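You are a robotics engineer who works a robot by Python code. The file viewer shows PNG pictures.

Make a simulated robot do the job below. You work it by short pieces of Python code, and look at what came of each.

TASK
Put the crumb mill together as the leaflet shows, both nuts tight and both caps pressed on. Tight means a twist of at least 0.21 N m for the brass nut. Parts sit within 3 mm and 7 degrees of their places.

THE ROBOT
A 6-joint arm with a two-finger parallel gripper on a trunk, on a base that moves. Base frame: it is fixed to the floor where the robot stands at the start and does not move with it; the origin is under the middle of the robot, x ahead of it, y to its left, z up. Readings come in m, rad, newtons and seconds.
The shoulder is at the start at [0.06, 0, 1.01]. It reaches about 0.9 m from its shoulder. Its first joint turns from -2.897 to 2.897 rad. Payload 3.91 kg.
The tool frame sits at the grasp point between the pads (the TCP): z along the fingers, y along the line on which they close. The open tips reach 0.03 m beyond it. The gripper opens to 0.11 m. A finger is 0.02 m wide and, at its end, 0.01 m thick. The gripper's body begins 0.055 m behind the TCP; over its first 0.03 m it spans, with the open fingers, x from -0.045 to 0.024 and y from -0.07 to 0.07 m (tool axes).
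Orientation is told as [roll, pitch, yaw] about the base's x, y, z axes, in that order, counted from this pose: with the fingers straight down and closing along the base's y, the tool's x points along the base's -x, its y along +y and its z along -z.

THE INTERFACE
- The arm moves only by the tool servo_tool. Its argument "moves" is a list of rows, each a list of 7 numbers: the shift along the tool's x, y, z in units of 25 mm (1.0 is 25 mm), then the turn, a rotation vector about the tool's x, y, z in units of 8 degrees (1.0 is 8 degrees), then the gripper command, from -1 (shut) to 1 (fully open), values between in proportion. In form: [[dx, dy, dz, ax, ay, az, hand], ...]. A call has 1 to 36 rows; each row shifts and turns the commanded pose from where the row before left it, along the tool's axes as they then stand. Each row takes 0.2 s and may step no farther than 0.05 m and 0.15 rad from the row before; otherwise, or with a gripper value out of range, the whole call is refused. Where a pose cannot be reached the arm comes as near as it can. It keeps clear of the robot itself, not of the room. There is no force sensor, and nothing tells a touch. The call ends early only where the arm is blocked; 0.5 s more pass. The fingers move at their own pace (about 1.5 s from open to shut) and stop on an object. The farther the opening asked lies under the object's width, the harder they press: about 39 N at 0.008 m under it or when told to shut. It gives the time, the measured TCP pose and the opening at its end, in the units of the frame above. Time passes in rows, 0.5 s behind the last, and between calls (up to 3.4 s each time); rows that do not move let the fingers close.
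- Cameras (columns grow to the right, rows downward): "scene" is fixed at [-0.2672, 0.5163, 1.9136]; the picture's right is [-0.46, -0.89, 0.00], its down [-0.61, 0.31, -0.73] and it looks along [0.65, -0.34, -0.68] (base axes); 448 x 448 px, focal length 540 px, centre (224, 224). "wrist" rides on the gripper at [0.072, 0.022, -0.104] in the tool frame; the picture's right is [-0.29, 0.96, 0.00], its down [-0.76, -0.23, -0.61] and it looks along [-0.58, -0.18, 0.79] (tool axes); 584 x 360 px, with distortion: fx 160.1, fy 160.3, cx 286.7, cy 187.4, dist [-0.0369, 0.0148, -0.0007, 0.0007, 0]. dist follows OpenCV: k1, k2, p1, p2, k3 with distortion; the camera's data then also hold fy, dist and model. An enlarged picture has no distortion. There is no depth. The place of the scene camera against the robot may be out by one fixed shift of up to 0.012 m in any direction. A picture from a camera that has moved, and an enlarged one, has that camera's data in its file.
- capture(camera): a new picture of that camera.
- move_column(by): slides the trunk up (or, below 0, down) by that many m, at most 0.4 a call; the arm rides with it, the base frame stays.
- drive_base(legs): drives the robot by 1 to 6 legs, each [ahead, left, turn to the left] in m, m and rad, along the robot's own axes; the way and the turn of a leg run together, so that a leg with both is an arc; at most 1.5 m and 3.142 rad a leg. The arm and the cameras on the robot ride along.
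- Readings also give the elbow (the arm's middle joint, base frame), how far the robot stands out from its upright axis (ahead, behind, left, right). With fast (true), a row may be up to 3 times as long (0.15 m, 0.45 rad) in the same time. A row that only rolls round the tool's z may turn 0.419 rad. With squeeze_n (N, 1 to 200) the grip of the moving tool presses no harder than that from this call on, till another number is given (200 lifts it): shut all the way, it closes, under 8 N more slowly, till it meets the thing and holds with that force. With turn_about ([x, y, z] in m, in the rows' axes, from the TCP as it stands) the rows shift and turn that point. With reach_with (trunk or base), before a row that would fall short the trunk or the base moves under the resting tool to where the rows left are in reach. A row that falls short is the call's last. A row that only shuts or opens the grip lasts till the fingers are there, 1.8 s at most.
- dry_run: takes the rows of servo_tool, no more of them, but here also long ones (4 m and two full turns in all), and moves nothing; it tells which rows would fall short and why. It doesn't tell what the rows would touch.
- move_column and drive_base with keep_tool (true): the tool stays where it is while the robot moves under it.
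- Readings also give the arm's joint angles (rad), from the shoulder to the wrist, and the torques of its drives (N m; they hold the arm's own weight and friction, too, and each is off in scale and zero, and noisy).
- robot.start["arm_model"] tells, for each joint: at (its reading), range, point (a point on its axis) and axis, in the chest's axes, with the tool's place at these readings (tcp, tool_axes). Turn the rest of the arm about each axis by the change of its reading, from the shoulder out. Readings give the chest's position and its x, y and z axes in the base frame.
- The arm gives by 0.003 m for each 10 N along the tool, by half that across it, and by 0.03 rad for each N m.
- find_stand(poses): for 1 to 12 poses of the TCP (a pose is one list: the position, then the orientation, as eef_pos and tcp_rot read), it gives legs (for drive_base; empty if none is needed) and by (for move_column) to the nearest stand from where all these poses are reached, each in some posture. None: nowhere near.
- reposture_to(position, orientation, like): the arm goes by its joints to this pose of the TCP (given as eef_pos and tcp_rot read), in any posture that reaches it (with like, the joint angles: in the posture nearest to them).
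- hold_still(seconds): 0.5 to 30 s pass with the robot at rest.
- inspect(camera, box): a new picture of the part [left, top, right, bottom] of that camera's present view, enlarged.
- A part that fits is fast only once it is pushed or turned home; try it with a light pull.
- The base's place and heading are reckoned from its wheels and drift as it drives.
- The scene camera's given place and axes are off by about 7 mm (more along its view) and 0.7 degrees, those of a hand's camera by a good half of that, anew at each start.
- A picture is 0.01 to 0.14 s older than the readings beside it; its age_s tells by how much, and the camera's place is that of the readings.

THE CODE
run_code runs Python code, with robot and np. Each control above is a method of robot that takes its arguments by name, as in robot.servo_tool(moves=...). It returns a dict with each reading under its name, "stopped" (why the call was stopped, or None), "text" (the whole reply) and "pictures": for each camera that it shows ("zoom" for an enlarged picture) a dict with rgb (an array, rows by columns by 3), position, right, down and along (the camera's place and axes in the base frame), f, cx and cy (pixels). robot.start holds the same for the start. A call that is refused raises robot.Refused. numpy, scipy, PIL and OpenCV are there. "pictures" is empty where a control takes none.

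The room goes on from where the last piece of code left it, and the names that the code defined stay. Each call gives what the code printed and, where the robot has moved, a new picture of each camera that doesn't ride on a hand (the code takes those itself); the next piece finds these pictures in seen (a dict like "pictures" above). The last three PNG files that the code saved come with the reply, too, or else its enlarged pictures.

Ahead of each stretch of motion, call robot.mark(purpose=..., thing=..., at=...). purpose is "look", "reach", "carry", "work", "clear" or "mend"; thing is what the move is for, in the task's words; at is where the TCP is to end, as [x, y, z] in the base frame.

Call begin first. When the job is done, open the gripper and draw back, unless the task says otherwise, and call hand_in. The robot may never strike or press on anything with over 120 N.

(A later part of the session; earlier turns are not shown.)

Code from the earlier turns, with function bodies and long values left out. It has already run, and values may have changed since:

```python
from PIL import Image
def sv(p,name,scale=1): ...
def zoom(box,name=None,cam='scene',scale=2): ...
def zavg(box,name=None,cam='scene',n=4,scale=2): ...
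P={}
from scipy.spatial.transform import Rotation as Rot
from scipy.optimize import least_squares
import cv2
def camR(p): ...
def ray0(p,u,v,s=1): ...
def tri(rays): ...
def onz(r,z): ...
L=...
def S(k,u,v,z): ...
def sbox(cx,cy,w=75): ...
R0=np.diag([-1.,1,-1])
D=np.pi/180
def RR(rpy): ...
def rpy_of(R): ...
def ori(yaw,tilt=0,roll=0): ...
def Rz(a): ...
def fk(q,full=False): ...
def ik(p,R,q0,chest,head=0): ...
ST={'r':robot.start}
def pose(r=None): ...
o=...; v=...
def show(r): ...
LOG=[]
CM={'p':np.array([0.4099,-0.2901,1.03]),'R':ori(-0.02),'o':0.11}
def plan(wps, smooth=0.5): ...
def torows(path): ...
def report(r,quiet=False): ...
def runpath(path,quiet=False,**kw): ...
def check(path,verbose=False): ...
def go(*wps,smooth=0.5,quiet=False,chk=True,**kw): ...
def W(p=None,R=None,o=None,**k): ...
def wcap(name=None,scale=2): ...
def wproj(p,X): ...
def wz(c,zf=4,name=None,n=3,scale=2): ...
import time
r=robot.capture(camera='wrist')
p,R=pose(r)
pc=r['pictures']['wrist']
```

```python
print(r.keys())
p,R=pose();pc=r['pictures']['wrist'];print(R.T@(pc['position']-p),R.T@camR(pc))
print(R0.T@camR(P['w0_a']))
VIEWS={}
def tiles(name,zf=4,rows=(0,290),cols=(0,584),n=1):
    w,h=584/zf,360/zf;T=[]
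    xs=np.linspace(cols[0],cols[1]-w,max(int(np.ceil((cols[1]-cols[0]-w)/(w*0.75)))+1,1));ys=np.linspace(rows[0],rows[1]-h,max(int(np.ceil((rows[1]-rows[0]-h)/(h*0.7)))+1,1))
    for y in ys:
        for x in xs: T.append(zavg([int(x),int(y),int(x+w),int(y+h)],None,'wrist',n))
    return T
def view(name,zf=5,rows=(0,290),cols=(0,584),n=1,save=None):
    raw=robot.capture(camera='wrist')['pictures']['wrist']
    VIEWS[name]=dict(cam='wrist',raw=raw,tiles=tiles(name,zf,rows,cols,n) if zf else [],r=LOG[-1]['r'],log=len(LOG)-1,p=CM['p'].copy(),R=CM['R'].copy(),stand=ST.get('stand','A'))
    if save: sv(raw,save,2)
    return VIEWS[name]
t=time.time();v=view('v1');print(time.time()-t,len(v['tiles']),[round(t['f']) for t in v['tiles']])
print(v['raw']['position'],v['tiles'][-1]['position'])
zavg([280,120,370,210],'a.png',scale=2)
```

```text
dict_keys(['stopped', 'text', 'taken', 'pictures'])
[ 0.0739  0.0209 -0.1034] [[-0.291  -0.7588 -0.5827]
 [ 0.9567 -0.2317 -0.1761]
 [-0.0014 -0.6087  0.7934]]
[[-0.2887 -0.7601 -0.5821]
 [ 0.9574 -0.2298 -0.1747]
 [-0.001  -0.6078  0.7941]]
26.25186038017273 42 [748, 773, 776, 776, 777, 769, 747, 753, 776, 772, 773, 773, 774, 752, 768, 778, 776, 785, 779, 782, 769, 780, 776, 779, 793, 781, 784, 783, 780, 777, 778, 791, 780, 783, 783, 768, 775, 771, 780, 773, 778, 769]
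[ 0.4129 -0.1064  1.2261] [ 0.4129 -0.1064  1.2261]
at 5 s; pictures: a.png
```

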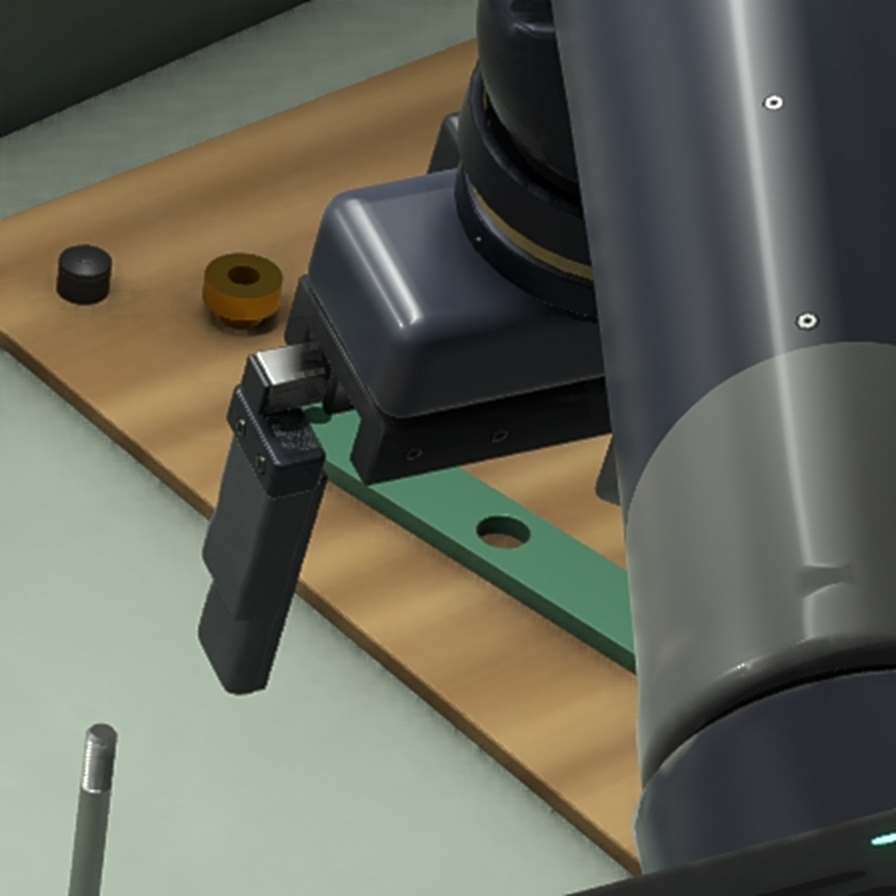

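```python
r=go(W([0.525,0.07,1.135],ori(10,8)))
v=view('v2',save='a.png')
p,R=pose();pc=v['raw'];print(R.T@(pc['position']-p),CM['R'].T@(pc['position']-CM['p']));print(R.T@camR(pc))
zavg([200,120,330,250],'b.png',scale=2)
```

```text
rows 9 ik err 0.0 max dq 0.1 qmin [-0.13  0.06  0.    1.22  0.01  1.63 -0.32] qmax [ 0.46  0.1   0.    1.26  0.07  1.68 -0.04]
#2 t 7.8  cmd [0.525 0.07  1.135] err mm [1.3 1.3 0.5] deg [ 0.01 -0.08  0.14] open 0.1102 
   q [-0.131, 0.099, 0.0, 1.225, 0.007, 1.676, -0.044] tq [0.8, -9.49, 0.02, -7.9, -0.2, -0.1, -0.12] chest [0.0996, 0.0193, 0.9201]
[ 0.0732  0.0202 -0.1031] [ 0.0719  0.0211 -0.1033]
[[-0.2908 -0.7584 -0.5832]
 [ 0.9568 -0.2312 -0.1764]
 [-0.001  -0.6093  0.7929]]
at 8 s; pictures: scene, a.png, b.png
```

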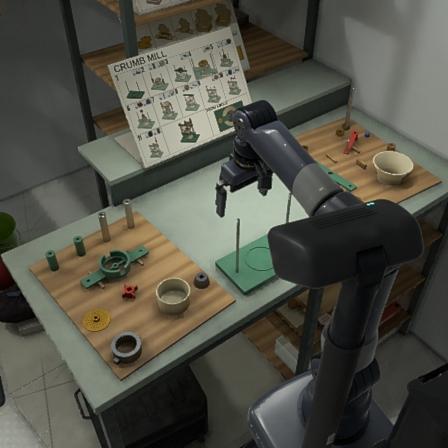

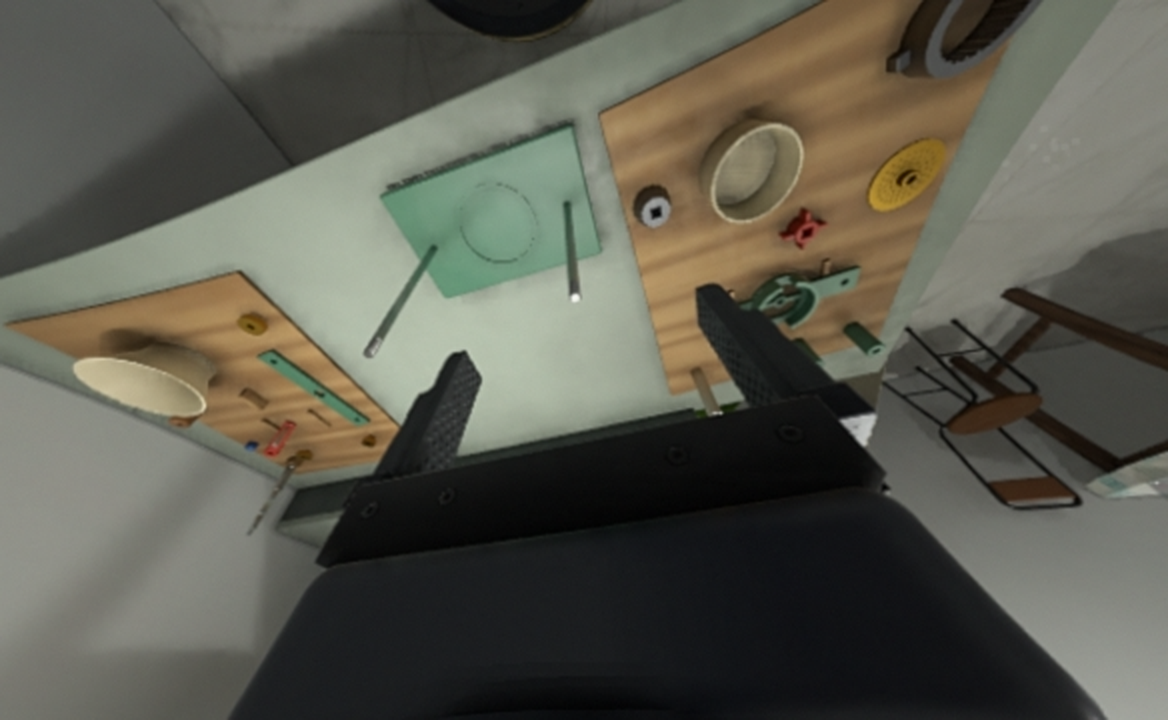

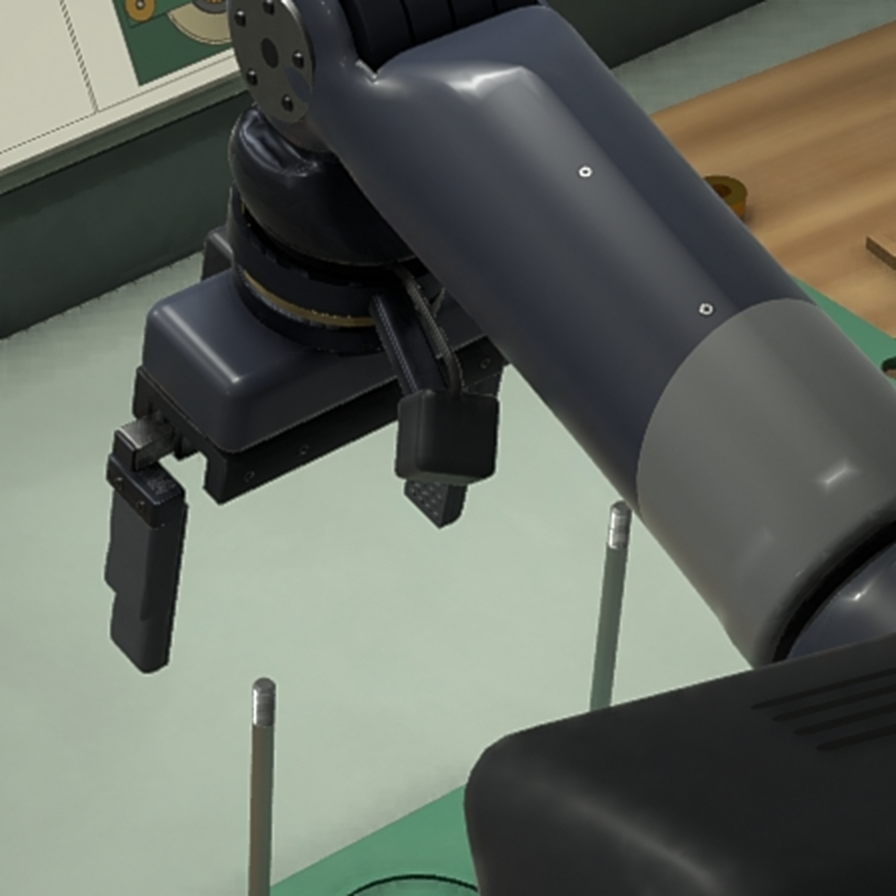

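```python
from scipy import ndimage as ndi
KW=np.array([[160.1,0,286.7],[0,160.3,187.4],[0,0,1]]);DW=np.array([-0.0369,0.0148,-0.0007,0.0007,0])
VIEWS['w0']=dict(cam='wrist',raw=P['w0_a'],tiles=[P[k] for k in P if k.startswith('w0_')],stand='0')
VIEWS['s0']=dict(cam='scene',raw=P['s_base'],tiles=[P[k] for k in P if k.startswith('s0_')]+[P['s_crank'],P['s_crank2'],P['s_base'],P['s_left'],P['s_right']],stand='S')
def dpx(p,u,v,s=1):
    if 'dist' in p:
        x=cv2.undistortPointsIter(np.array([[[u/s,v/s]]],float),KW,DW,None,None,(3,50,1e-10))[0,0];d=np.r_[x,1]
    else: d=np.array([(u/s-p['cx'])/p['f'],(v/s-p['cy'])/p['f'],1])
    return d/np.linalg.norm(d)
# nominal mount
MT=np.array([0.072,0.022,-0.104]); MR=Rot.from_matrix(np.array([[-0.2900,-0.7591,-0.5827],[0.9570,-0.2309,-0.1757],[-0.001,-0.6086,0.7935]])).as_matrix()
X={'mount':np.zeros(6),'scene':np.zeros(6),'st_0':np.zeros(3),'st_A':np.zeros(3)}
def campose(vn,X=None):
    X=X or globals()['X'];V=VIEWS[vn]
    if '_R' not in V: V['_R']=camR(V['raw'])
    R=V['_R'];t=np.array(V['raw']['position'])
    m=X['scene'] if V['cam']=='scene' else X['mount']
    if V['cam']=='wrist' and 'vw_'+vn in X:
        c=X['vw_'+vn];t=t+c[:3];R=Rot.from_rotvec(c[3:]).as_matrix()@R
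    t=t+R@m[:3];R=R@Rot.from_rotvec(m[3:]).as_matrix()
    if V['cam']=='wrist':
        s=X['st_'+V['stand']];Q=Rz(s[2]);c=np.array([0.56,0,0]);t=Q@(t-c)+c+[s[0],s[1],0];R=Q@R
    return t,R
def camtool(X=None):
    X=X or globals()['X'];m=X['mount'];return MT+MR@m[:3],MR@Rot.from_rotvec(m[3:]).as_matrix()
OBS={}   # key -> (view, kind, feature, dirs, sigma(rad))
def addpt(vn,name,p,u,v,s,sig=1.0):
    OBS[(vn,name)]=(vn,'pt',name,dpx(p,u,v,s)[None],sig/p['f'])
def wray(vn,d):
    t,R=campose(vn);return t,R@d
for k,(a,b) in L.items():
    addpt('s0',k,P[a[0]],a[1],a[2],2.5,1.2);addpt('w0',k,P[b[0]],b[1],b[2],2,1.2)
for n,k,u,v in [('rodRtip','s_base',867,87),('baseNR','s_base',1035,728),('baseFR','s_base',724,453),('brR','s_left',590,335),('sieve','s_left',361,675),('rbFL','s_right',10,500),('nutN','s_right',570,853)]: addpt('s0',n,P[k],u,v,2.5,1.2)
for n,u,v in [('rodLtip',967,161),('rodRtip',675,305),('baseNR',582,162),('baseFR',637,260),('baseFL',817,151),('cone',917,62),('tube1',970,314),('tube2',1077,273),('brR',971,191),('bdFR',872,309),('rbNL',447,289),('rbFL',594,429),('nutN',458,336)]: addpt('v1',n,VIEWS['v1']['raw'],u,v,2,0.7)
for n,u,v in [('rodLtip',575,297),('rodRtip',370,352),('baseNR',381,194),('baseFR',447,297),('baseFL',602,252),('baseNL',574,126),('cone',655,212),('red',808,232),('sieve',909,179),('brL',845,282),('bdNR',601,115),('bdFR',670,394),('rbNL',240,271),('nutN',252,324),('gr2',874,349)]: addpt('v2',n,VIEWS['v2']['raw'],u,v,2,0.7)
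addpt('w0','rbNL',P['w0_fL'],1053,464,2,1.2)
for n in set(o[2] for o in OBS.values()):
    X[n]=tri([wray(o[0],o[3][0]) for o in OBS.values() if o[2]==n])[0]
FING=[(dpx(P[k],u,v,2),sx,sy*0.0551) for k,u,v,sx,sy in [('w0_fL',362,209,1,-1),('w0_fL',449,356,-1,-1),('w0_fR',172,92,1,1),('w0_fR',186,275,-1,1)]]
X['fing']=np.array([0.0095,0.029])
GEO={}  # feature name -> function(X) giving parameters
def feat(n,X): return GEO[n](X) if n in GEO else X[n]
def oresid(o,X,cp):
    vn,kind,n,d,sig=o;t,R=cp;f=feat(n,X);dw=d@R.T
    if kind=='pt':
        e=f[:3]-t;e=e/np.linalg.norm(e);return np.cross(dw,e).ravel()/sig
    if kind=='circ':   # x y z r [normal]
        nz=f[4:7] if len(f)>=7 else np.array([0,0,1.])
        s=((f[:3]-t)@nz)/(dw@nz);q=t+dw*s[:,None]-f[:3];rr=np.linalg.norm(q,axis=1);tg=np.cross(nz,q/rr[:,None])
        m=np.cross(tg,dw);m/=np.linalg.norm(m,axis=1)[:,None]
        return (rr-f[3])*np.abs(np.sum(m*q,1)/rr)/np.abs(s)/sig
    if kind=='line':   # p1 p2 radius
        a=f[3:6]-f[:3];a=a/np.linalg.norm(a);m=np.cross(dw,a);mn=np.linalg.norm(m,axis=1);m/=mn[:,None]
        dist=m@(f[:3]-t);rng=np.linalg.norm(np.cross(f[:3]-t,a))/mn
        return ((np.abs(dist)-f[6]) if len(f)>6 and f[6]>0 else dist)/rng/sig
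PRI={}  # extra priors: name -> function(X)
def solve(free,views=None,keys=None,verbose=True,vsig=(0.0003,0.0005),loss='soft_l1',pri=None):
    free=[f for f in free if f in X];sz=[len(X[f]) for f in free];x0=np.concatenate([X[f] for f in free])
    obs={k:o for k,o in OBS.items() if (views is None or o[0] in views) and (keys is None or k in keys)}
    vs=sorted(set(o[0] for o in obs.values()))
    def unpack(x):
        Y=dict(X);i=0
        for f,s in zip(free,sz): Y[f]=x[i:i+s];i+=s
        return Y
    def res(x,parts=False):
        Y=unpack(x);cp={v:campose(v,Y) for v in vs};out={k:oresid(o,Y,cp[o[0]]) for k,o in obs.items()}
        if 'mount' in free:
            out['mount']=Y['mount']/np.r_[[0.004]*3,[0.007]*3];t,R=camtool(Y)
            out['fing']=np.concatenate([np.cross(R@d,(lambda e:e/np.linalg.norm(e))(np.array([sx*Y['fing'][0],y,Y['fing'][1]])-t))/0.003 for d,sx,y in FING]+[(Y['fing']-[0.0095,0.029])/[0.001,0.002]])
        if 'scene' in free: out['scene']=Y['scene']/np.r_[[0.012]*3,[0.012]*3]
        for f in free:
            if f.startswith('st_'): out[f]=Y[f]/[0.02,0.02,0.03]
            if f.startswith('vw_'): out[f]=Y[f]/np.r_[[vsig[0]]*3,[vsig[1]]*3]
        for k,fn in (PRI if pri is None else pri).items(): out[k]=np.atleast_1d(fn(Y))
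        return out if parts else np.concatenate(list(out.values())+[(x-x0)/0.3])
    s=least_squares(res,x0,loss=loss,x_scale=1e-3,diff_step=None,max_nfev=60)
    X.update({k:np.array(v) for k,v in unpack(s.x).items()})
    try: sd=np.sqrt(np.diag(np.linalg.inv(s.jac.T@s.jac)))
    except: sd=x0*np.nan
    SD={};i=0
    for f,n in zip(free,sz): SD[f]=sd[i:i+n];i+=n
    parts=res(s.x,True)
    if verbose:
        for f in free: print(f,(X[f]*1000).round(2),'+-',(SD[f]*1000).round(2))
        print('cost',round(s.cost,1),'n',len(s.fun),'bad:',{k:round(float(np.sqrt(np.mean(v**2))),1) for k,v in parts.items() if np.sqrt(np.mean(v**2))>1.3})
    return parts
_=solve([k for k in X if k!='st_A']);print(camtool())
```

```text
mount [-2.24 -3.92 -1.41 -0.79 -3.28 -0.58] +- [0.77 1.4  1.6  5.24 4.26 2.56]
scene [-2.71  8.11  5.99 -7.45 -5.33 -8.59] +- [7.02 7.54 7.78 5.7  5.27 3.82]
st_0 [-1.41 -0.58 -4.38] +- [2.16 2.69 3.57]
baseNL [480.46  82.06 855.34] +- [1.93 1.31 3.67]
baseFL [605.53 102.71 853.74] +- [2.61 1.33 3.62]
red [607.23 338.4  865.89] +- [3.25 2.47 4.43]
rodLfoot [545.96  69.44 856.2 ] +- [2.42 1.37 3.7 ]
tube2 [820.88 330.81 939.02] +- [4.68 2.86 4.19]
nutN [ 635.64 -376.16  861.22] +- [5.69 6.54 7.7 ]
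rodRtip [ 571.68  -88.79 1040.58] +- [1.75 1.07 2.66]
bdNR [475.95 110.29 840.97] +- [2.16 1.45 3.97]
sieve [569.87 437.23 853.11] +- [3.57 3.07 5.23]
gr2 [782.29 486.1  898.17] +- [5.05 3.75 4.97]
baseNR [ 510.72 -120.89  856.75] +- [2.21 1.81 3.81]
rodLtip [ 546.27   69.54 1041.52] +- [1.49 0.85 2.56]
rbNL [ 571.92 -347.08  843.01] +- [3.47 3.28 4.86]
brR [724.63 265.55 859.37] +- [4.46 2.5  4.73]
baseFR [ 637.22 -101.68  855.79] +- [3.45 2.21 4.38]
gr1 [802.18 408.65 898.47] +- [5.2  3.32 4.89]
brL [685.58 420.81 859.08] +- [4.12 3.13 4.84]
cone [562.76 161.48 868.17] +- [2.46 1.58 3.76]
tube1 [841.78 253.58 939.27] +- [4.69 2.53 4.03]
rbFL [1005.89 -304.28  842.49] +- [15.64  8.56 11.81]
bdFR [898.32 217.07 842.93] +- [5.75 2.57 4.73]
fing [ 9.6  28.74] +- [0.31 1.86]
cost 7.4 n 295 bad: {}
(array([ 0.0765,  0.021 , -0.1027]), array([[-0.2915, -0.7589, -0.5823],
       [ 0.9566, -0.2301, -0.179 ],
       [ 0.0019, -0.6092,  0.793 ]]))
at 8 s; pictures: none, as the robot has not moved
```

```python
def besttile(V,dc):
    # dc (N,3) camera-frame dirs -> tile index, px (continuous)
    best=np.full(len(dc),-1e9);idx=np.full(len(dc),-1);px=np.zeros((len(dc),2));z=np.maximum(dc[:,2],1e-6)
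    for i,t in enumerate(V['tiles']):
        h,w=t['rgb'].shape[:2];u=dc[:,0]/z*t['f']+t['cx'];v=dc[:,1]/z*t['f']+t['cy']
        m=np.minimum(np.minimum(u,w-u),np.minimum(v,h-v));sc=np.where(m>10,1000+t['f']+m*0.5,np.where(m>0.5,m,-1e9))
        b=sc>best;best[b]=sc[b];idx[b]=i;px[b]=np.c_[u,v][b]
    return idx,px
def render(vn,c,span,size=500,up=None,gain=None):
    # virtual pinhole view of view vn centred on world point c, span metres wide
    V=VIEWS[vn];t,R=campose(vn);d=R.T@(np.array(c[:3])-t);rng=np.linalg.norm(d);d/=rng
    dn=np.array([0,1.,0]) if up is None else -R.T@np.array(up,float)
    ex=np.cross(dn,d);ex/=np.linalg.norm(ex);ey=np.cross(d,ex);Q=np.array([ex,ey,d]).T;f=size*rng/span
    uu,vv=np.meshgrid(np.arange(size)+.5,np.arange(size)+.5);dc=np.c_[(uu.ravel()-size/2)/f,(vv.ravel()-size/2)/f,np.ones(size*size)]@Q.T
    idx,px=besttile(V,dc);im=np.zeros((size*size,3),np.uint8)
    for i in set(idx.tolist())-{-1}:
        w=cv2.remap(V['tiles'][i]['rgb'],(px[:,0]-.5).reshape(size,size).astype(np.float32),(px[:,1]-.5).reshape(size,size).astype(np.float32),cv2.INTER_CUBIC).reshape(-1,3);im[idx==i]=w[idx==i]
    im=im.reshape(size,size,3)
    if gain: im=(255*(im/255.)**(1/gain)).astype(np.uint8)
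    return dict(rgb=im,Q=Q,f=f,c=size/2,vn=vn)
def rpx(r,Pw):
    t,R=campose(r['vn']);d=(np.atleast_2d(Pw)-t)@R@r['Q'];return d[:,:2]/d[:,2:]*r['f']+r['c']
def rdir(r,u,v):
    d=r['Q']@np.array([(u-r['c'])/r['f'],(v-r['c'])/r['f'],1]);return d/np.linalg.norm(d)
def circpts(f,a0=0,a1=360,n=48):
    a=np.linspace(a0,a1,n,endpoint=(a1-a0<360))*D;nz=f[4:7] if len(f)>=7 else np.array([0,0,1.])
    e1=np.array([1.,0,0])-nz*nz[0];e1/=np.linalg.norm(e1);e2=np.cross(nz,e1)
    return f[:3]+f[3]*(np.outer(np.cos(a),e1)+np.outer(np.sin(a),e2)),-np.outer(np.sin(a),e1)+np.outer(np.cos(a),e2)
def linepts(f,t,s0=0.1,s1=0.9,n=16):
    a=f[3:6]-f[:3];Pp=f[:3]+np.outer(np.linspace(s0,s1,n),a);a=a/np.linalg.norm(a)
    if len(f)>6 and f[6]>0:
        e=t-f[:3];e-=a*(e@a);L_=np.linalg.norm(e);e/=L_;m=np.cross(a,e);k=f[6]/L_
        Pp=np.r_[Pp+f[6]*(m*np.sqrt(1-k*k)+e*k),Pp+f[6]*(-m*np.sqrt(1-k*k)+e*k)]
    return Pp,np.repeat(a[None],len(Pp),0)
def edges(vn,Pw,Tw,search=4,minc=6,pol=0):
    V=VIEWS[vn];t,R=campose(vn);dc=(Pw-t)@R;d2=(Pw+Tw*1e-5-t)@R;idx,px=besttile(V,dc);out=[];fs=[]
    for j in range(len(Pw)):
        if idx[j]<0: continue
        T=V['tiles'][idx[j]]
        if '_g' not in T: T['_g']=cv2.GaussianBlur(T['rgb'].astype(np.float32),(0,0),0.6)
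        tg=(d2[j,:2]/d2[j,2]-dc[j,:2]/dc[j,2]);tg/=np.linalg.norm(tg);nr=np.array([tg[1],-tg[0]])
        mag=np.sqrt(1+(dc[j,0]**2+dc[j,1]**2)/dc[j,2]**2)
        s=np.arange(-search-2,search+2.01,0.25);G=px[j]-.5+s[None,:,None]*nr+np.array([-.7,0,.7])[:,None,None]*tg
        h,w=T['rgb'].shape[:2]
        if G[...,0].min()<0 or G[...,0].max()>w-1 or G[...,1].min()<0 or G[...,1].max()>h-1: continue
        pr=cv2.remap(T['_g'],G[...,0].astype(np.float32),G[...,1].astype(np.float32),cv2.INTER_CUBIC).mean(0)
        gr=ndi.gaussian_filter1d(pr,1.5,axis=0,order=1)*4;g=np.linalg.norm(gr,axis=1)
        if pol: g=g*(np.sign(gr.sum(1))==pol)
        k=int(np.argmax(g*np.exp(-0.5*(s/search)**2)*(np.abs(s)<=search)))
        while 0<k<len(s)-1 and max(g[k-1],g[k+1])>g[k]: k+=1 if g[k+1]>g[k-1] else -1
        if k<2 or k>len(s)-3 or g[k]<minc: continue
        ss=s[k]+0.25*0.5*(g[k-1]-g[k+1])/(g[k-1]-2*g[k]+g[k+1]-1e-9)
        q=px[j]+ss*nr;out.append(dpx(T,q[0],q[1]));fs.append(T['f'])
    return np.array(out),(np.mean(fs) if fs else 1)
KIND={}
def obs(vn,n,rng=None,search=4,npts=None,pol=0,sig=0.25,minc=6,tag=''):
    f=feat(n,X);kind=KIND[n];t,R=campose(vn)
    if kind=='circ':
        if rng=='near' or rng=='far':
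            a=np.arctan2(t[1]-f[1],t[0]-f[0])/D+(180 if rng=='far' else 0);rng=(a-75,a+75)
        Pw,Tw=circpts(f,*(rng or (0,360)),n=npts or 32)
    else: Pw,Tw=linepts(f,t,*(rng or (0.1,0.9)),n=npts or 14)
    d,ff=edges(vn,Pw,Tw,search,minc,pol)
    if len(d)<4: OBS.pop((vn,n+tag),None);print('no edges',vn,n);return
    OBS[(vn,n+tag)]=(vn,kind,n,d,sig/ff*np.sqrt(len(d)/8))
def overlay(vn,c,span,names=(),size=500,up=None,gain=None,pts=True,extra=()):
    r=render(vn,c,span,size,up,gain);im=np.ascontiguousarray(r['rgb']);t,R=campose(vn)
    for n in names:
        f=feat(n,X);k=KIND.get(n,'pt')
        Pw=circpts(f,n=40)[0] if k=='circ' else linepts(f,t,0,1,30)[0] if k=='line' else f[None,:3]
        for q in rpx(r,Pw):
            if np.abs(q).max()<5000: cv2.circle(im,(int((q[0]-.5)*16),int((q[1]-.5)*16)),16 if k!='pt' else 40,(255,0,255),-1,cv2.LINE_AA,4)
        for o in OBS.values():
            if pts and o[0]==vn and o[2]==n:
                for q in rpx(r,t+o[3]@R.T):
                    if np.abs(q).max()<5000: cv2.circle(im,(int((q[0]-.5)*16),int((q[1]-.5)*16)),16,(0,255,255),-1,cv2.LINE_AA,4)
    for Pw in extra:
        for q in rpx(r,Pw):
            if np.abs(q).max()<5000: cv2.circle(im,(int((q[0]-.5)*16),int((q[1]-.5)*16)),16,(255,0,255),-1,cv2.LINE_AA,4)
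    cv2.putText(im,vn,(3,14),0,0.5,(255,255,0),1);r['im']=im
    return r
def grid(rs,name,cols=3):
    ims=[r['im'] if 'im' in r else r['rgb'] for r in rs];h,w=ims[0].shape[:2]
    while len(ims)%cols: ims.append(np.zeros_like(ims[0]))
    Image.fromarray(np.vstack([np.hstack(ims[i:i+cols]) for i in range(0,len(ims),cols)])).save(name)
rs=[overlay(v,X[n],0.03,[n],size=400) for n in('rodLtip','rodRtip','cone') for v in('s0','v1','v2')]
grid(rs,'a.png')
c=(X['rodLtip']+X['rodRtip'])/2;c[2]=0.856
grid([overlay(v,c,0.26,['baseNL','baseFL','baseNR','baseFR','rodLfoot'],size=700) for v in('v1','v2')],'b.png',2)
```

```text
at 8 s; pictures: a.png, b.png
```

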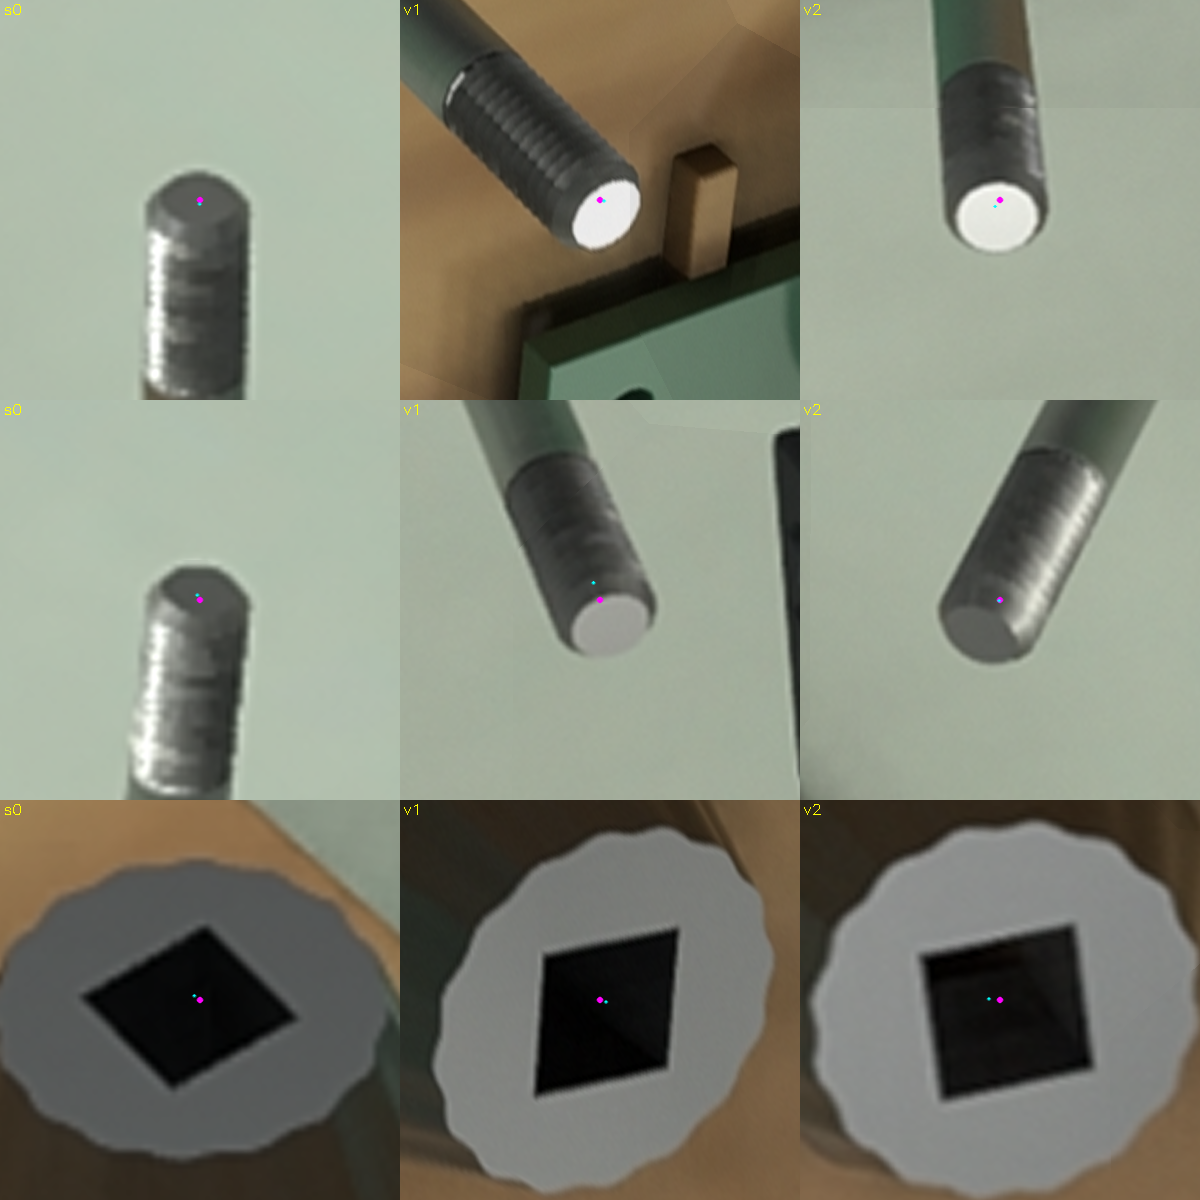

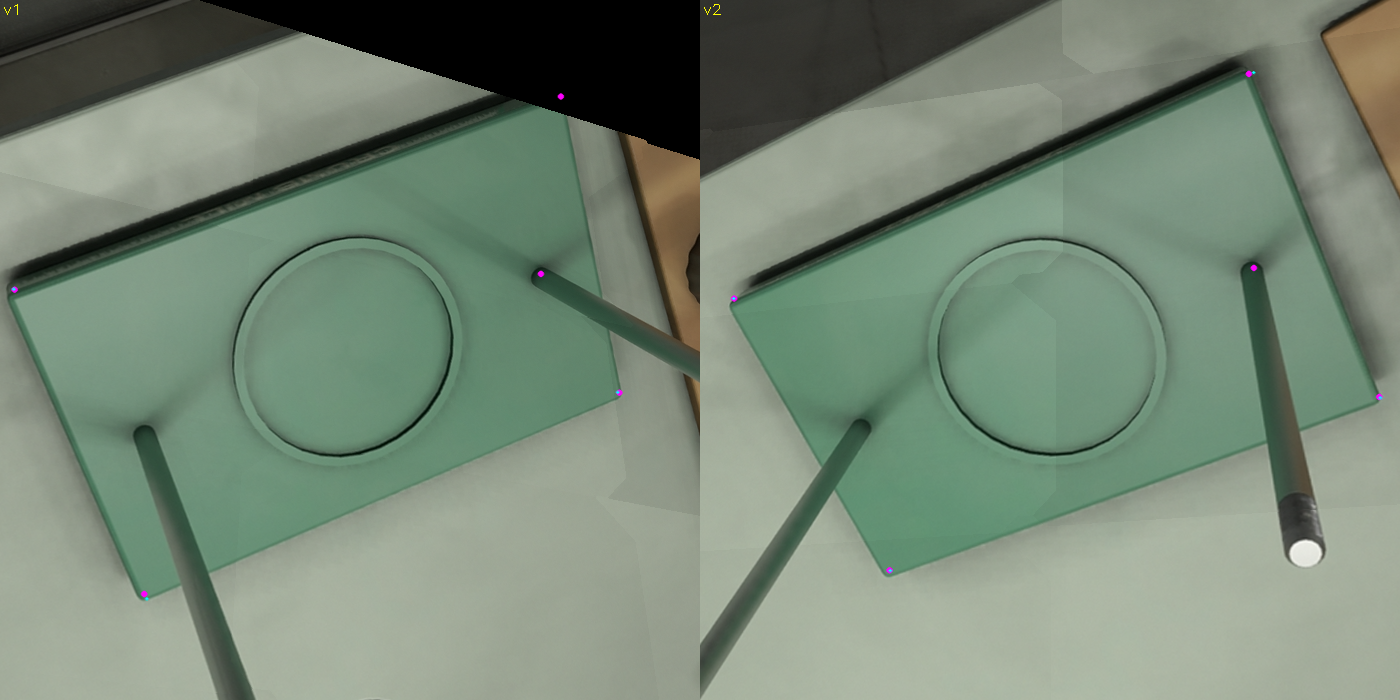

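```python
def pick(r,n,u,v,sig=0.4,cell=None):
    if cell is not None: u=u%cell;v=v%cell
    d=rdir(r,u,v);V=VIEWS[r['vn']];i,_=besttile(V,d[None]);f=min(V['tiles'][i[0]]['f'],r['f'])
    OBS[(r['vn'],n)]=(r['vn'],'pt',n,d[None],sig/f)
def initpt(n):
    X[n]=tri([wray(o[0],o[3][0]) for o in OBS.values() if o[2]==n])[0]
for r,(n,u,v) in zip(rs[:6],[('rodLtip',198,200),('rodLtip',606,214),('rodLtip',997,217),('rodRtip',198,593),('rodRtip',609,625),('rodRtip',980,634)]): pick(r,n,u,v,cell=400)
for r,pts in zip(rs[6:],[[(174,1090),(297,1019),(206,925),(82,997)],[(679,928),(544,955),(535,1098),(667,1066)],[(1075,923),(920,956),(942,1102),(1095,1067)]]):
    for j,(u,v) in enumerate(pts): pick(r,'cone%d'%j,u,v,cell=400)
for j in range(4): initpt('cone%d'%j)
for k in [k for k in OBS if k[1]=='cone' and k[0]!='w0']: del OBS[k]
GEO['cone']=lambda X:np.mean([X['cone%d'%j] for j in range(4)],0);X.pop('cone')
_=solve([k for k in X if k!='st_A'],verbose=False)
rs=[overlay(v,X[n],sp,[n],size=300,gain=1.3) for n,sp in(('red',0.05),('sieve',0.04),('brL',0.03),('brR',0.03)) for v in('s0','w0','v1','v2')]
grid(rs,'a.png',4)
rs2=[overlay(v,X[n],sp,[n],size=300,gain=1.3) for n,sp in(('tube1',0.03),('tube2',0.03),('gr1',0.04),('gr2',0.04)) for v in('s0','w0','v1','v2')]
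grid(rs2,'b.png',4)
rs3=[overlay(v,X[n],sp,[n],size=300,gain=1.3) for n,sp in(('nutN',0.05),('bdNR',0.03),('bdFR',0.04),('rbNL',0.04)) for v in('s0','w0','v1','v2')]
grid(rs3,'c.png',4)
```

```text
at 8 s; pictures: a.png, b.png, c.png
```

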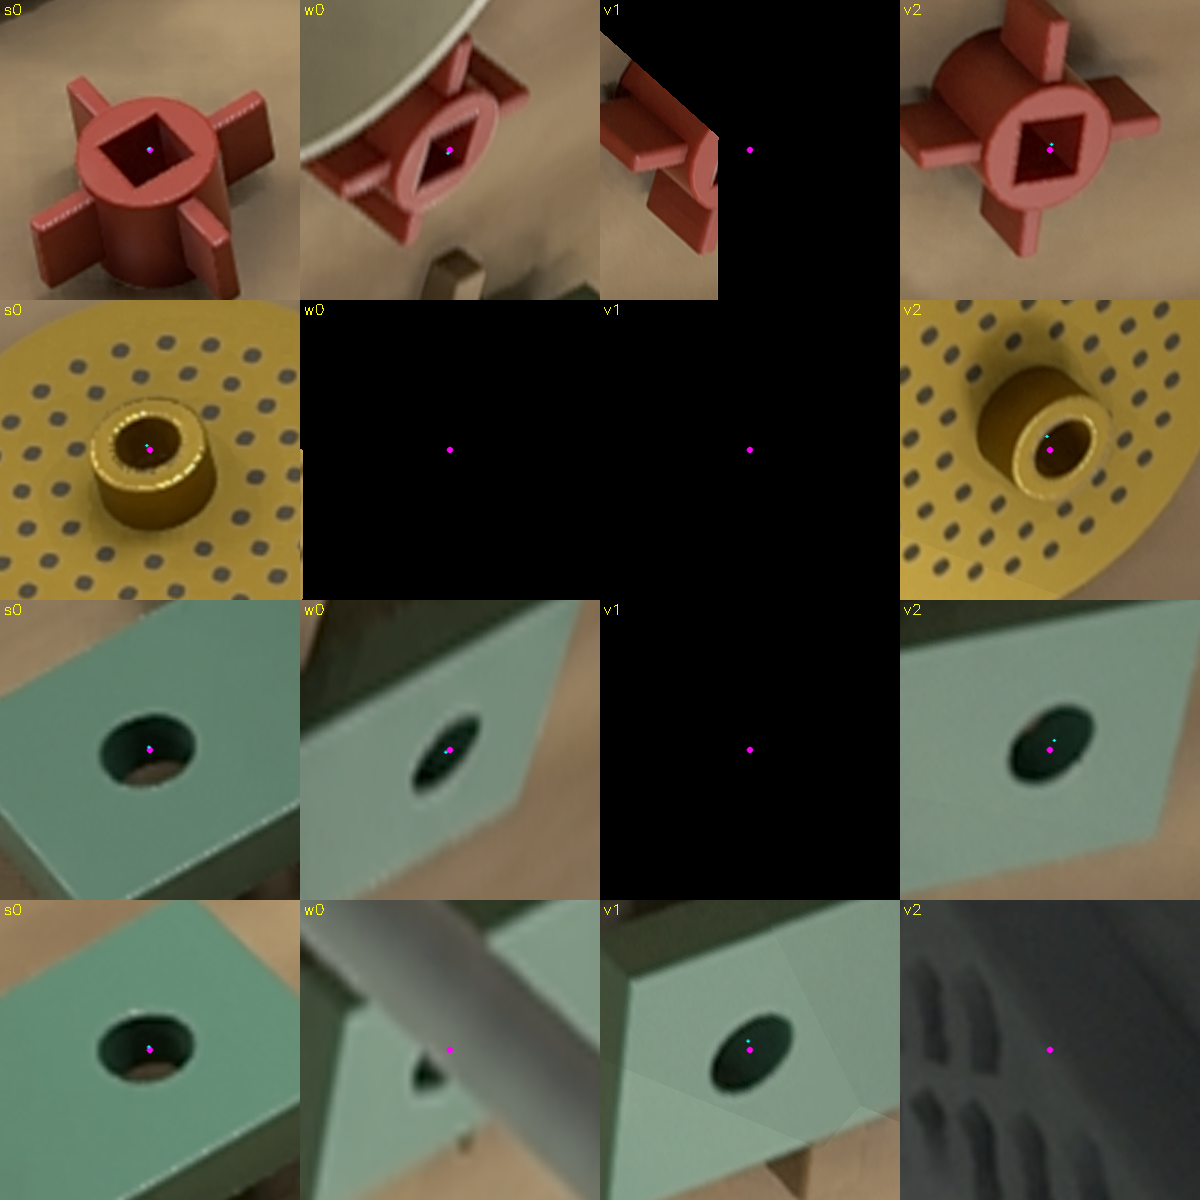

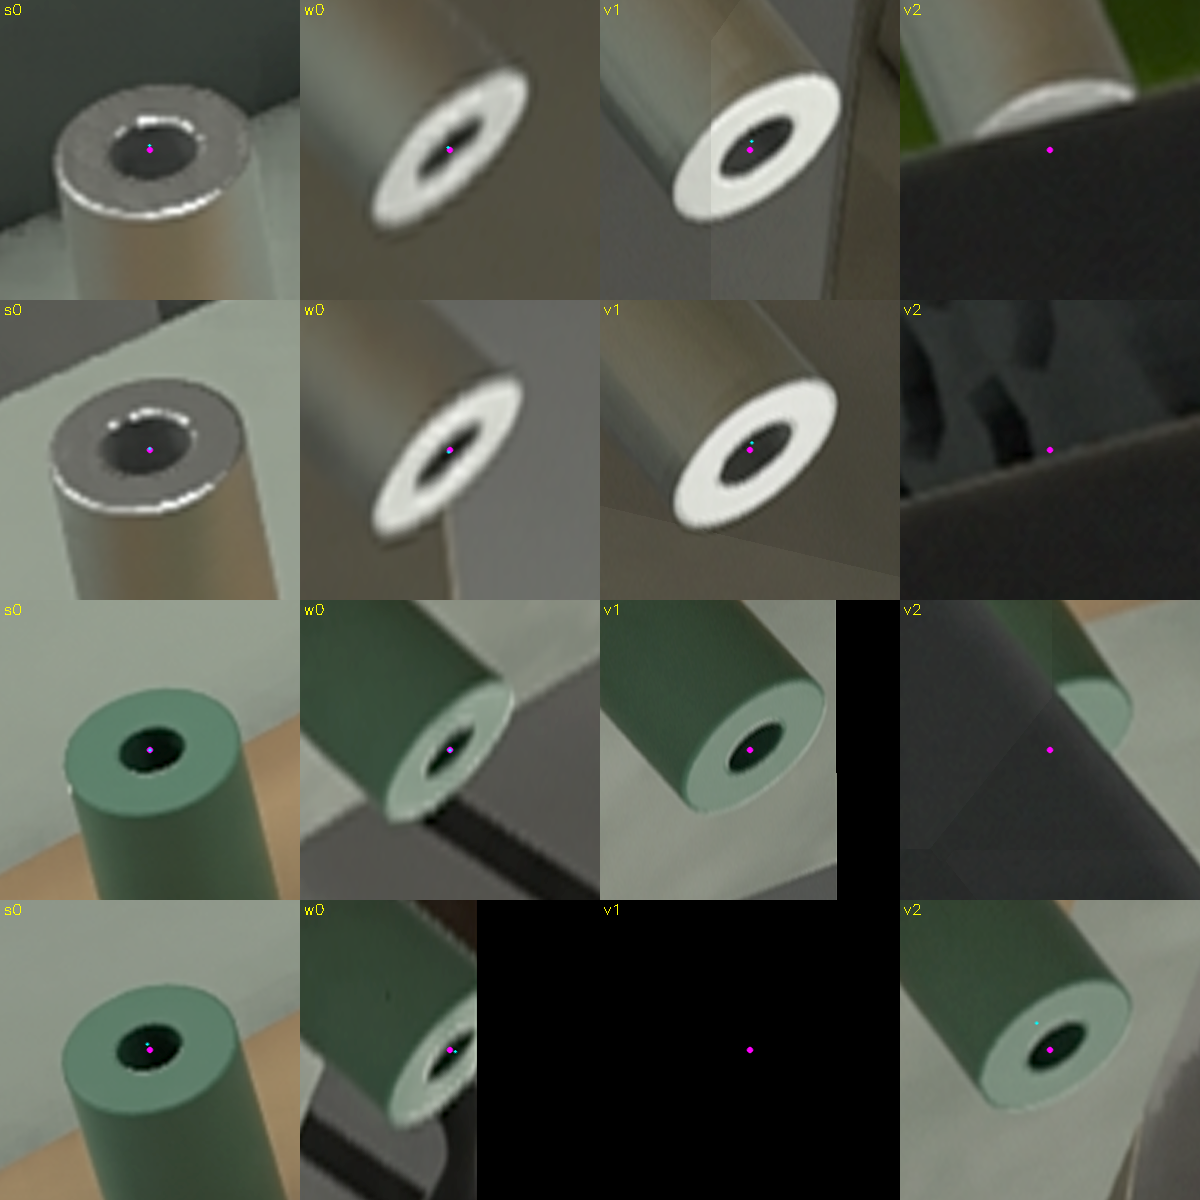

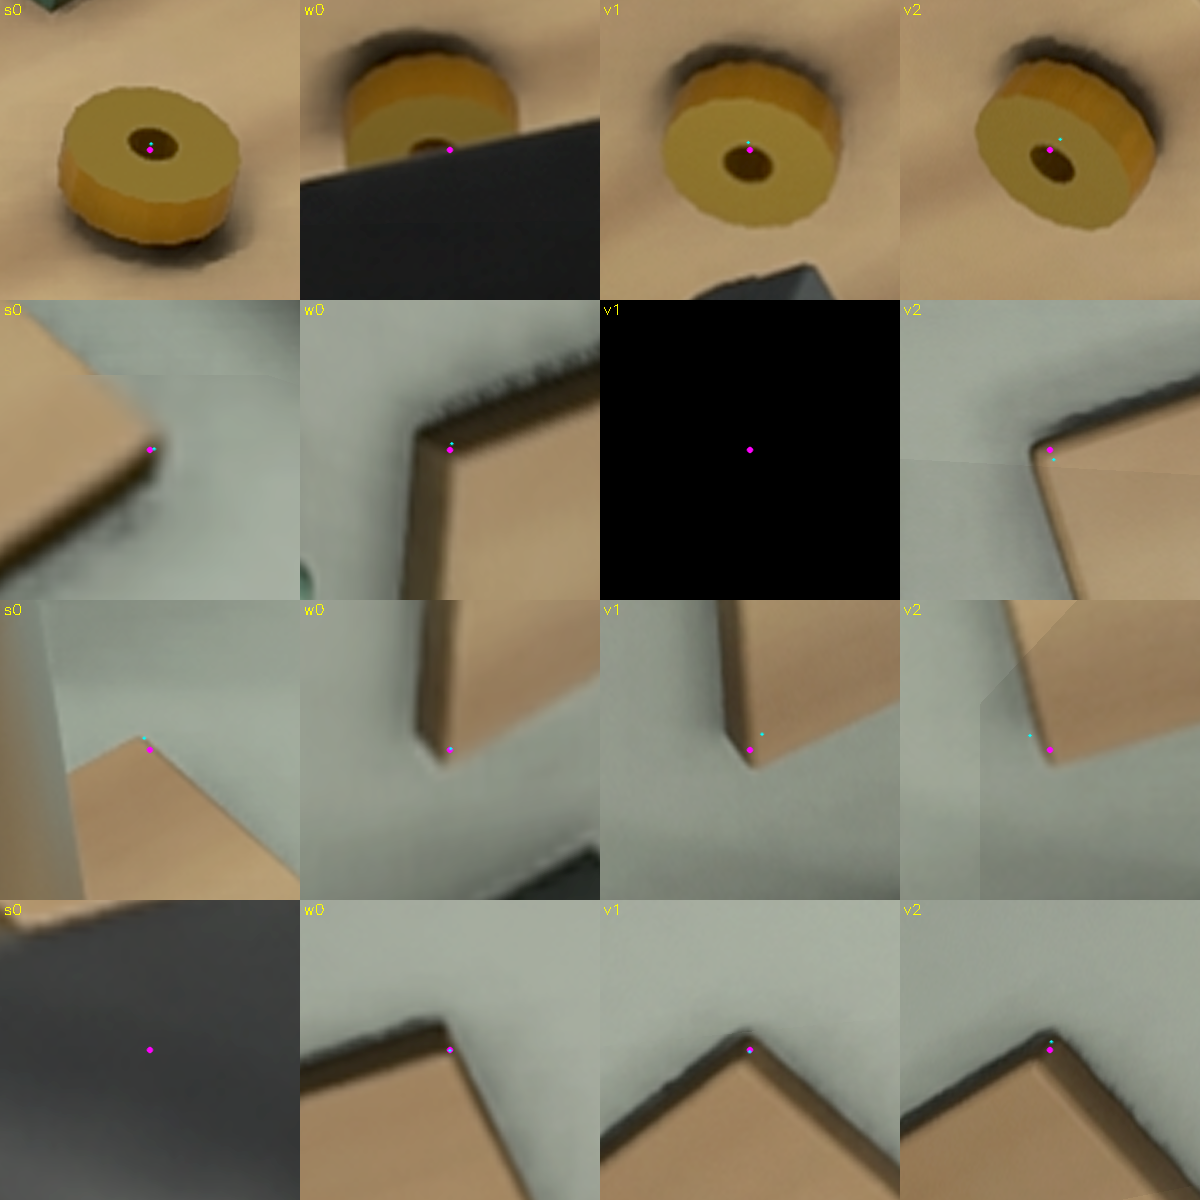

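```python
def picks(rs,cols,cell,lst,sig=0.45):
    for n,u,v in lst: pick(rs[int(v//cell)*cols+int(u//cell)],n,u,v,sig,cell)
picks(rs,4,300,[('red',146,151),('red',447,150),('red',1048,150),('sieve',148,443),('sieve',1063,448),('brL',147,750),('brL',447,754),('brL',1051,745),('brR',146,1048),('brR',752,1054)])
picks(rs2,4,300,[('tube1',154,151),('tube1',450,149),('tube1',757,147),('tube2',148,445),('tube2',448,456),('tube2',755,453),('gr1',152,750),('gr1',450,751),('gr1',756,747),('gr2',149,1047),('gr2',1057,1046)])
picks(rs3,4,300,[('nutN',153,144),('nutN',748,164),('nutN',1053,164)])
picks(rs3,4,300,[('bdNR',163,440),('bdNR',449,460),('bdNR',1033,453),('bdFR',143,735),('bdFR',448,767),('bdFR',754,769),('bdFR',1053,767),('rbNL',450,1052),('rbNL',748,1058),('rbNL',1038,1064)],sig=1.0)
# rods as lines
X['rodr']=np.array([0.004])
for s in 'LR':
    KIND['rod'+s]='line';GEO['rod'+s]=(lambda s:lambda X:np.r_[X['rod%stip'%s][:2],0.856,X['rod%stip'%s],X['rodr']])(s)
    KIND['tip'+s]='circ';GEO['tip'+s]=(lambda s:lambda X:np.r_[X['rod%stip'%s],0.003])(s)
PRI['eq']=lambda X:np.array([X['tube1'][2]-X['tube2'][2],X['gr1'][2]-X['gr2'][2],X['brL'][2]-X['brR'][2],X['rodLtip'][2]-X['rodRtip'][2],X['bdNR'][2]-X['bdFR'][2],X['bdNR'][2]-X['rbNL'][2],X['bdNR'][2]-X['rbFL'][2]]+[X['cone%d'%j][2]-X['cone0'][2] for j in(1,2,3)])/0.0002
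for v in('w0','v1','v2'): X['vw_'+v]=np.zeros(6)
ALL=lambda:[k for k in X if k!='st_A']
_=solve(ALL(),verbose=False)
for v in('s0','v1','v2','w0'):
    for s in 'LR':
        if v=='w0' and s=='R': continue
        obs(v,'rod'+s,(0.3,0.85),search=3,sig=0.35)
_=solve(ALL());print(camtool())
print(np.linalg.norm(X['rodLtip']-X['rodRtip']),np.linalg.norm(X['brL']-X['brR']),np.linalg.norm(X['gr1']-X['gr2']),np.linalg.norm(X['tube1']-X['tube2']),np.linalg.norm(X['cone0']-X['cone1']),np.linalg.norm(X['cone2']-X['cone1']))
c=np.array([0.54,0.25,0.89])
rs=[overlay(v,c,0.12,[],size=600) for v in('s0','v2')];grid(rs,'a.png',2)
```

```text
mount [-2.9  -3.63 -1.36  1.43  0.36  1.09] +- [0.33 1.15 1.58 0.98 1.49 1.48]
scene [  3.56   6.9    2.92  -7.22 -10.17  -9.19] +- [2.26 2.11 3.33 1.33 1.73 1.48]
st_0 [-0.11 -0.23 -1.65] +- [1.11 1.31 1.27]
baseNL [479.97  82.46 857.89] +- [1.26 0.91 2.79]
baseFL [604.8  103.55 856.37] +- [1.58 0.89 2.84]
red [607.02 339.61 867.55] +- [1.19 1.13 2.4 ]
rodLfoot [545.69  70.01 858.62] +- [1.6  0.94 2.88]
tube2 [820.71 332.32 941.93] +- [1.7  1.31 2.31]
nutN [ 638.49 -377.21  861.31] +- [1.53 1.45 2.58]
rodRtip [ 571.59  -88.5  1043.63] +- [0.89 0.43 2.04]
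bdNR [475.18 109.12 845.58] +- [0.88 0.68 2.57]
sieve [567.96 438.05 857.75] +- [1.25 1.4  2.43]
gr2 [780.92 487.71 901.83] +- [1.74 1.71 2.39]
baseNR [ 509.82 -119.42  860.25] +- [1.78 1.49 3.45]
rodLtip [ 546.18   69.5  1043.63] +- [0.82 0.42 2.05]
rbNL [ 571.76 -345.06  845.58] +- [1.28 1.36 2.58]
brR [724.61 267.03 861.59] +- [1.4  1.04 2.43]
baseFR [635.94 -99.85 859.45] +- [2.85 1.76 4.02]
gr1 [800.89 410.05 901.84] +- [1.72 1.5  2.39]
brL [684.71 422.19 861.57] +- [1.44 1.43 2.43]
tube1 [840.73 254.86 941.94] +- [1.71 1.15 2.31]
rbFL [1005.49 -301.21  845.57] +- [3.46 2.29 2.58]
bdFR [900.46 219.01 845.59] +- [2.04 1.22 2.57]
fing [ 9.59 28.84] +- [0.33 1.83]
cone0 [555.65 167.4  869.9 ] +- [0.91 0.65 2.35]
cone1 [558.12 155.94 869.81] +- [0.91 0.62 2.35]
cone2 [569.67 158.24 869.88] +- [0.94 0.63 2.35]
cone3 [567.09 169.73 869.93] +- [0.94 0.66 2.35]
rodr [3.91] +- [0.02]
vw_w0 [-0.   -0.    0.04  0.03 -0.08 -0.  ] +- [0.3  0.3  0.29 0.46 0.48 0.5 ]
vw_v1 [ 0.05 -0.02 -0.02 -0.31  0.23  0.22] +- [0.29 0.3  0.24 0.53 0.49 0.48]
vw_v2 [-0.05  0.02 -0.02  0.38 -0.04 -0.29] +- [0.29 0.3  0.24 0.54 0.45 0.5 ]
cost 12.9 n 577 bad: {}
(array([ 0.0764,  0.0203, -0.1029]), array([[-0.2907, -0.7597, -0.5817],
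       [ 0.9568, -0.2321, -0.175 ],
       [-0.002 , -0.6075,  0.7943]]))
0.16002906976828427 0.16020715595710114 0.0801774428853692 0.08000631313358483 0.011717384485700807 0.011781198496334794
at 8 s; pictures: a.png
```

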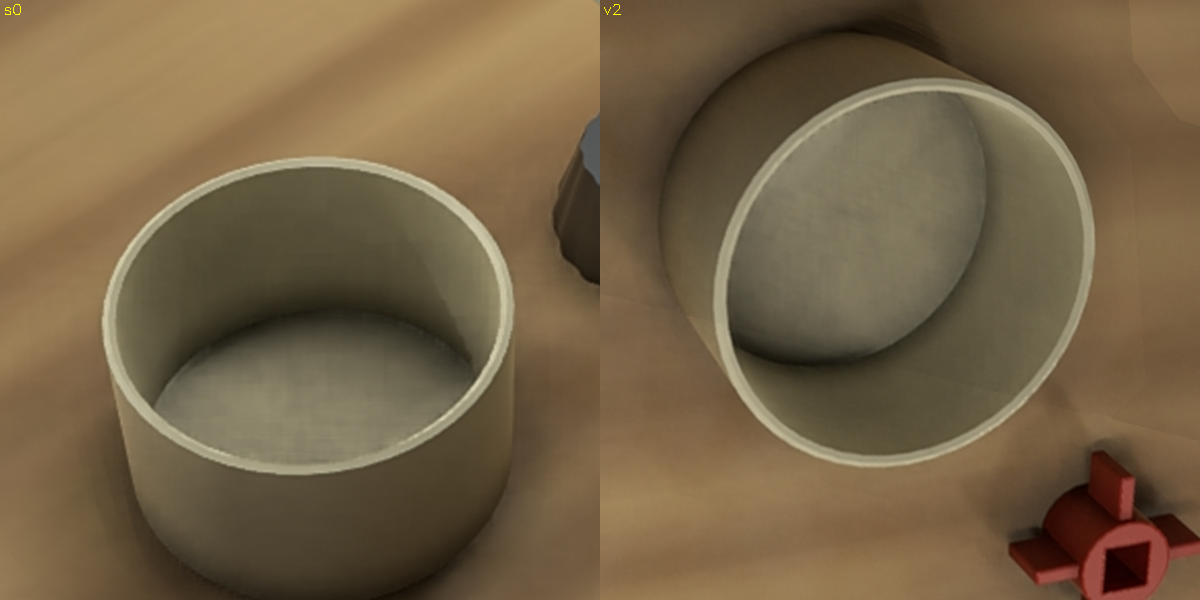

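```python
def circ_from(name,r_pts,z,rad=None):
    # r_pts: list of (render,[(u,v),...]) ; init circle and add observations
    KIND[name]='circ';Pw=[]
    for r,pts in r_pts:
        d=np.array([rdir(r,u%r['rgb'].shape[1],v%r['rgb'].shape[0]) for u,v in pts]);OBS[(r['vn'],name)]=(r['vn'],'circ',name,d,1.0/r['f'])
        Pw+=[onz(wray(r['vn'],q),z) for q in d]
    Pw=np.array(Pw);s=np.linalg.lstsq(np.c_[2*Pw[:,:2],np.ones(len(Pw))],(Pw[:,:2]**2).sum(1),rcond=None)[0]
    X[name]=np.r_[s[:2],z,rad or np.sqrt(s[2]+s[0]**2+s[1]**2)]
circ_from('cup',[(rs[0],[(103,322),(320,156),(514,305),(298,475)]),(rs[1],[(713,300),(930,78),(1095,240),(875,467)])],0.896)
solve(['cup'],pri={})
for v in('s0','v2'): obs(v,'cup',search=1.5)
solve(['cup'],pri={})
ctr=(X['rodLtip']+X['rodRtip'])/2
X['seat']=np.array([0.8605,0.0415]);KIND['seatI']='circ';GEO['seatI']=lambda X:np.r_[(X['rodLtip'][:2]+X['rodRtip'][:2])/2,X['seat']]
grid([overlay(v,np.r_[ctr[:2],0.86],0.11,['seatI'],size=500) for v in('s0','v1','v2')]+[overlay(v,X['cup'],0.12,['cup'],size=500) for v in('s0','v2')],'a.png')
print(ctr,np.arctan2(*(X['rodRtip']-X['rodLtip'])[:2]*[1,-1])/D)
```

```text
cup [534.83 250.24 891.84  41.1 ] +- [0.16 0.12 0.27 0.09]
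cost 10.1 n 424 bad: {}
cup [534.83 250.31 891.82  41.09] +- [0.07 0.05 0.1  0.03]
cost 11.4 n 480 bad: {}
[ 0.5589 -0.0095  1.0436] 9.13900606357073
at 8 s; pictures: a.png
```

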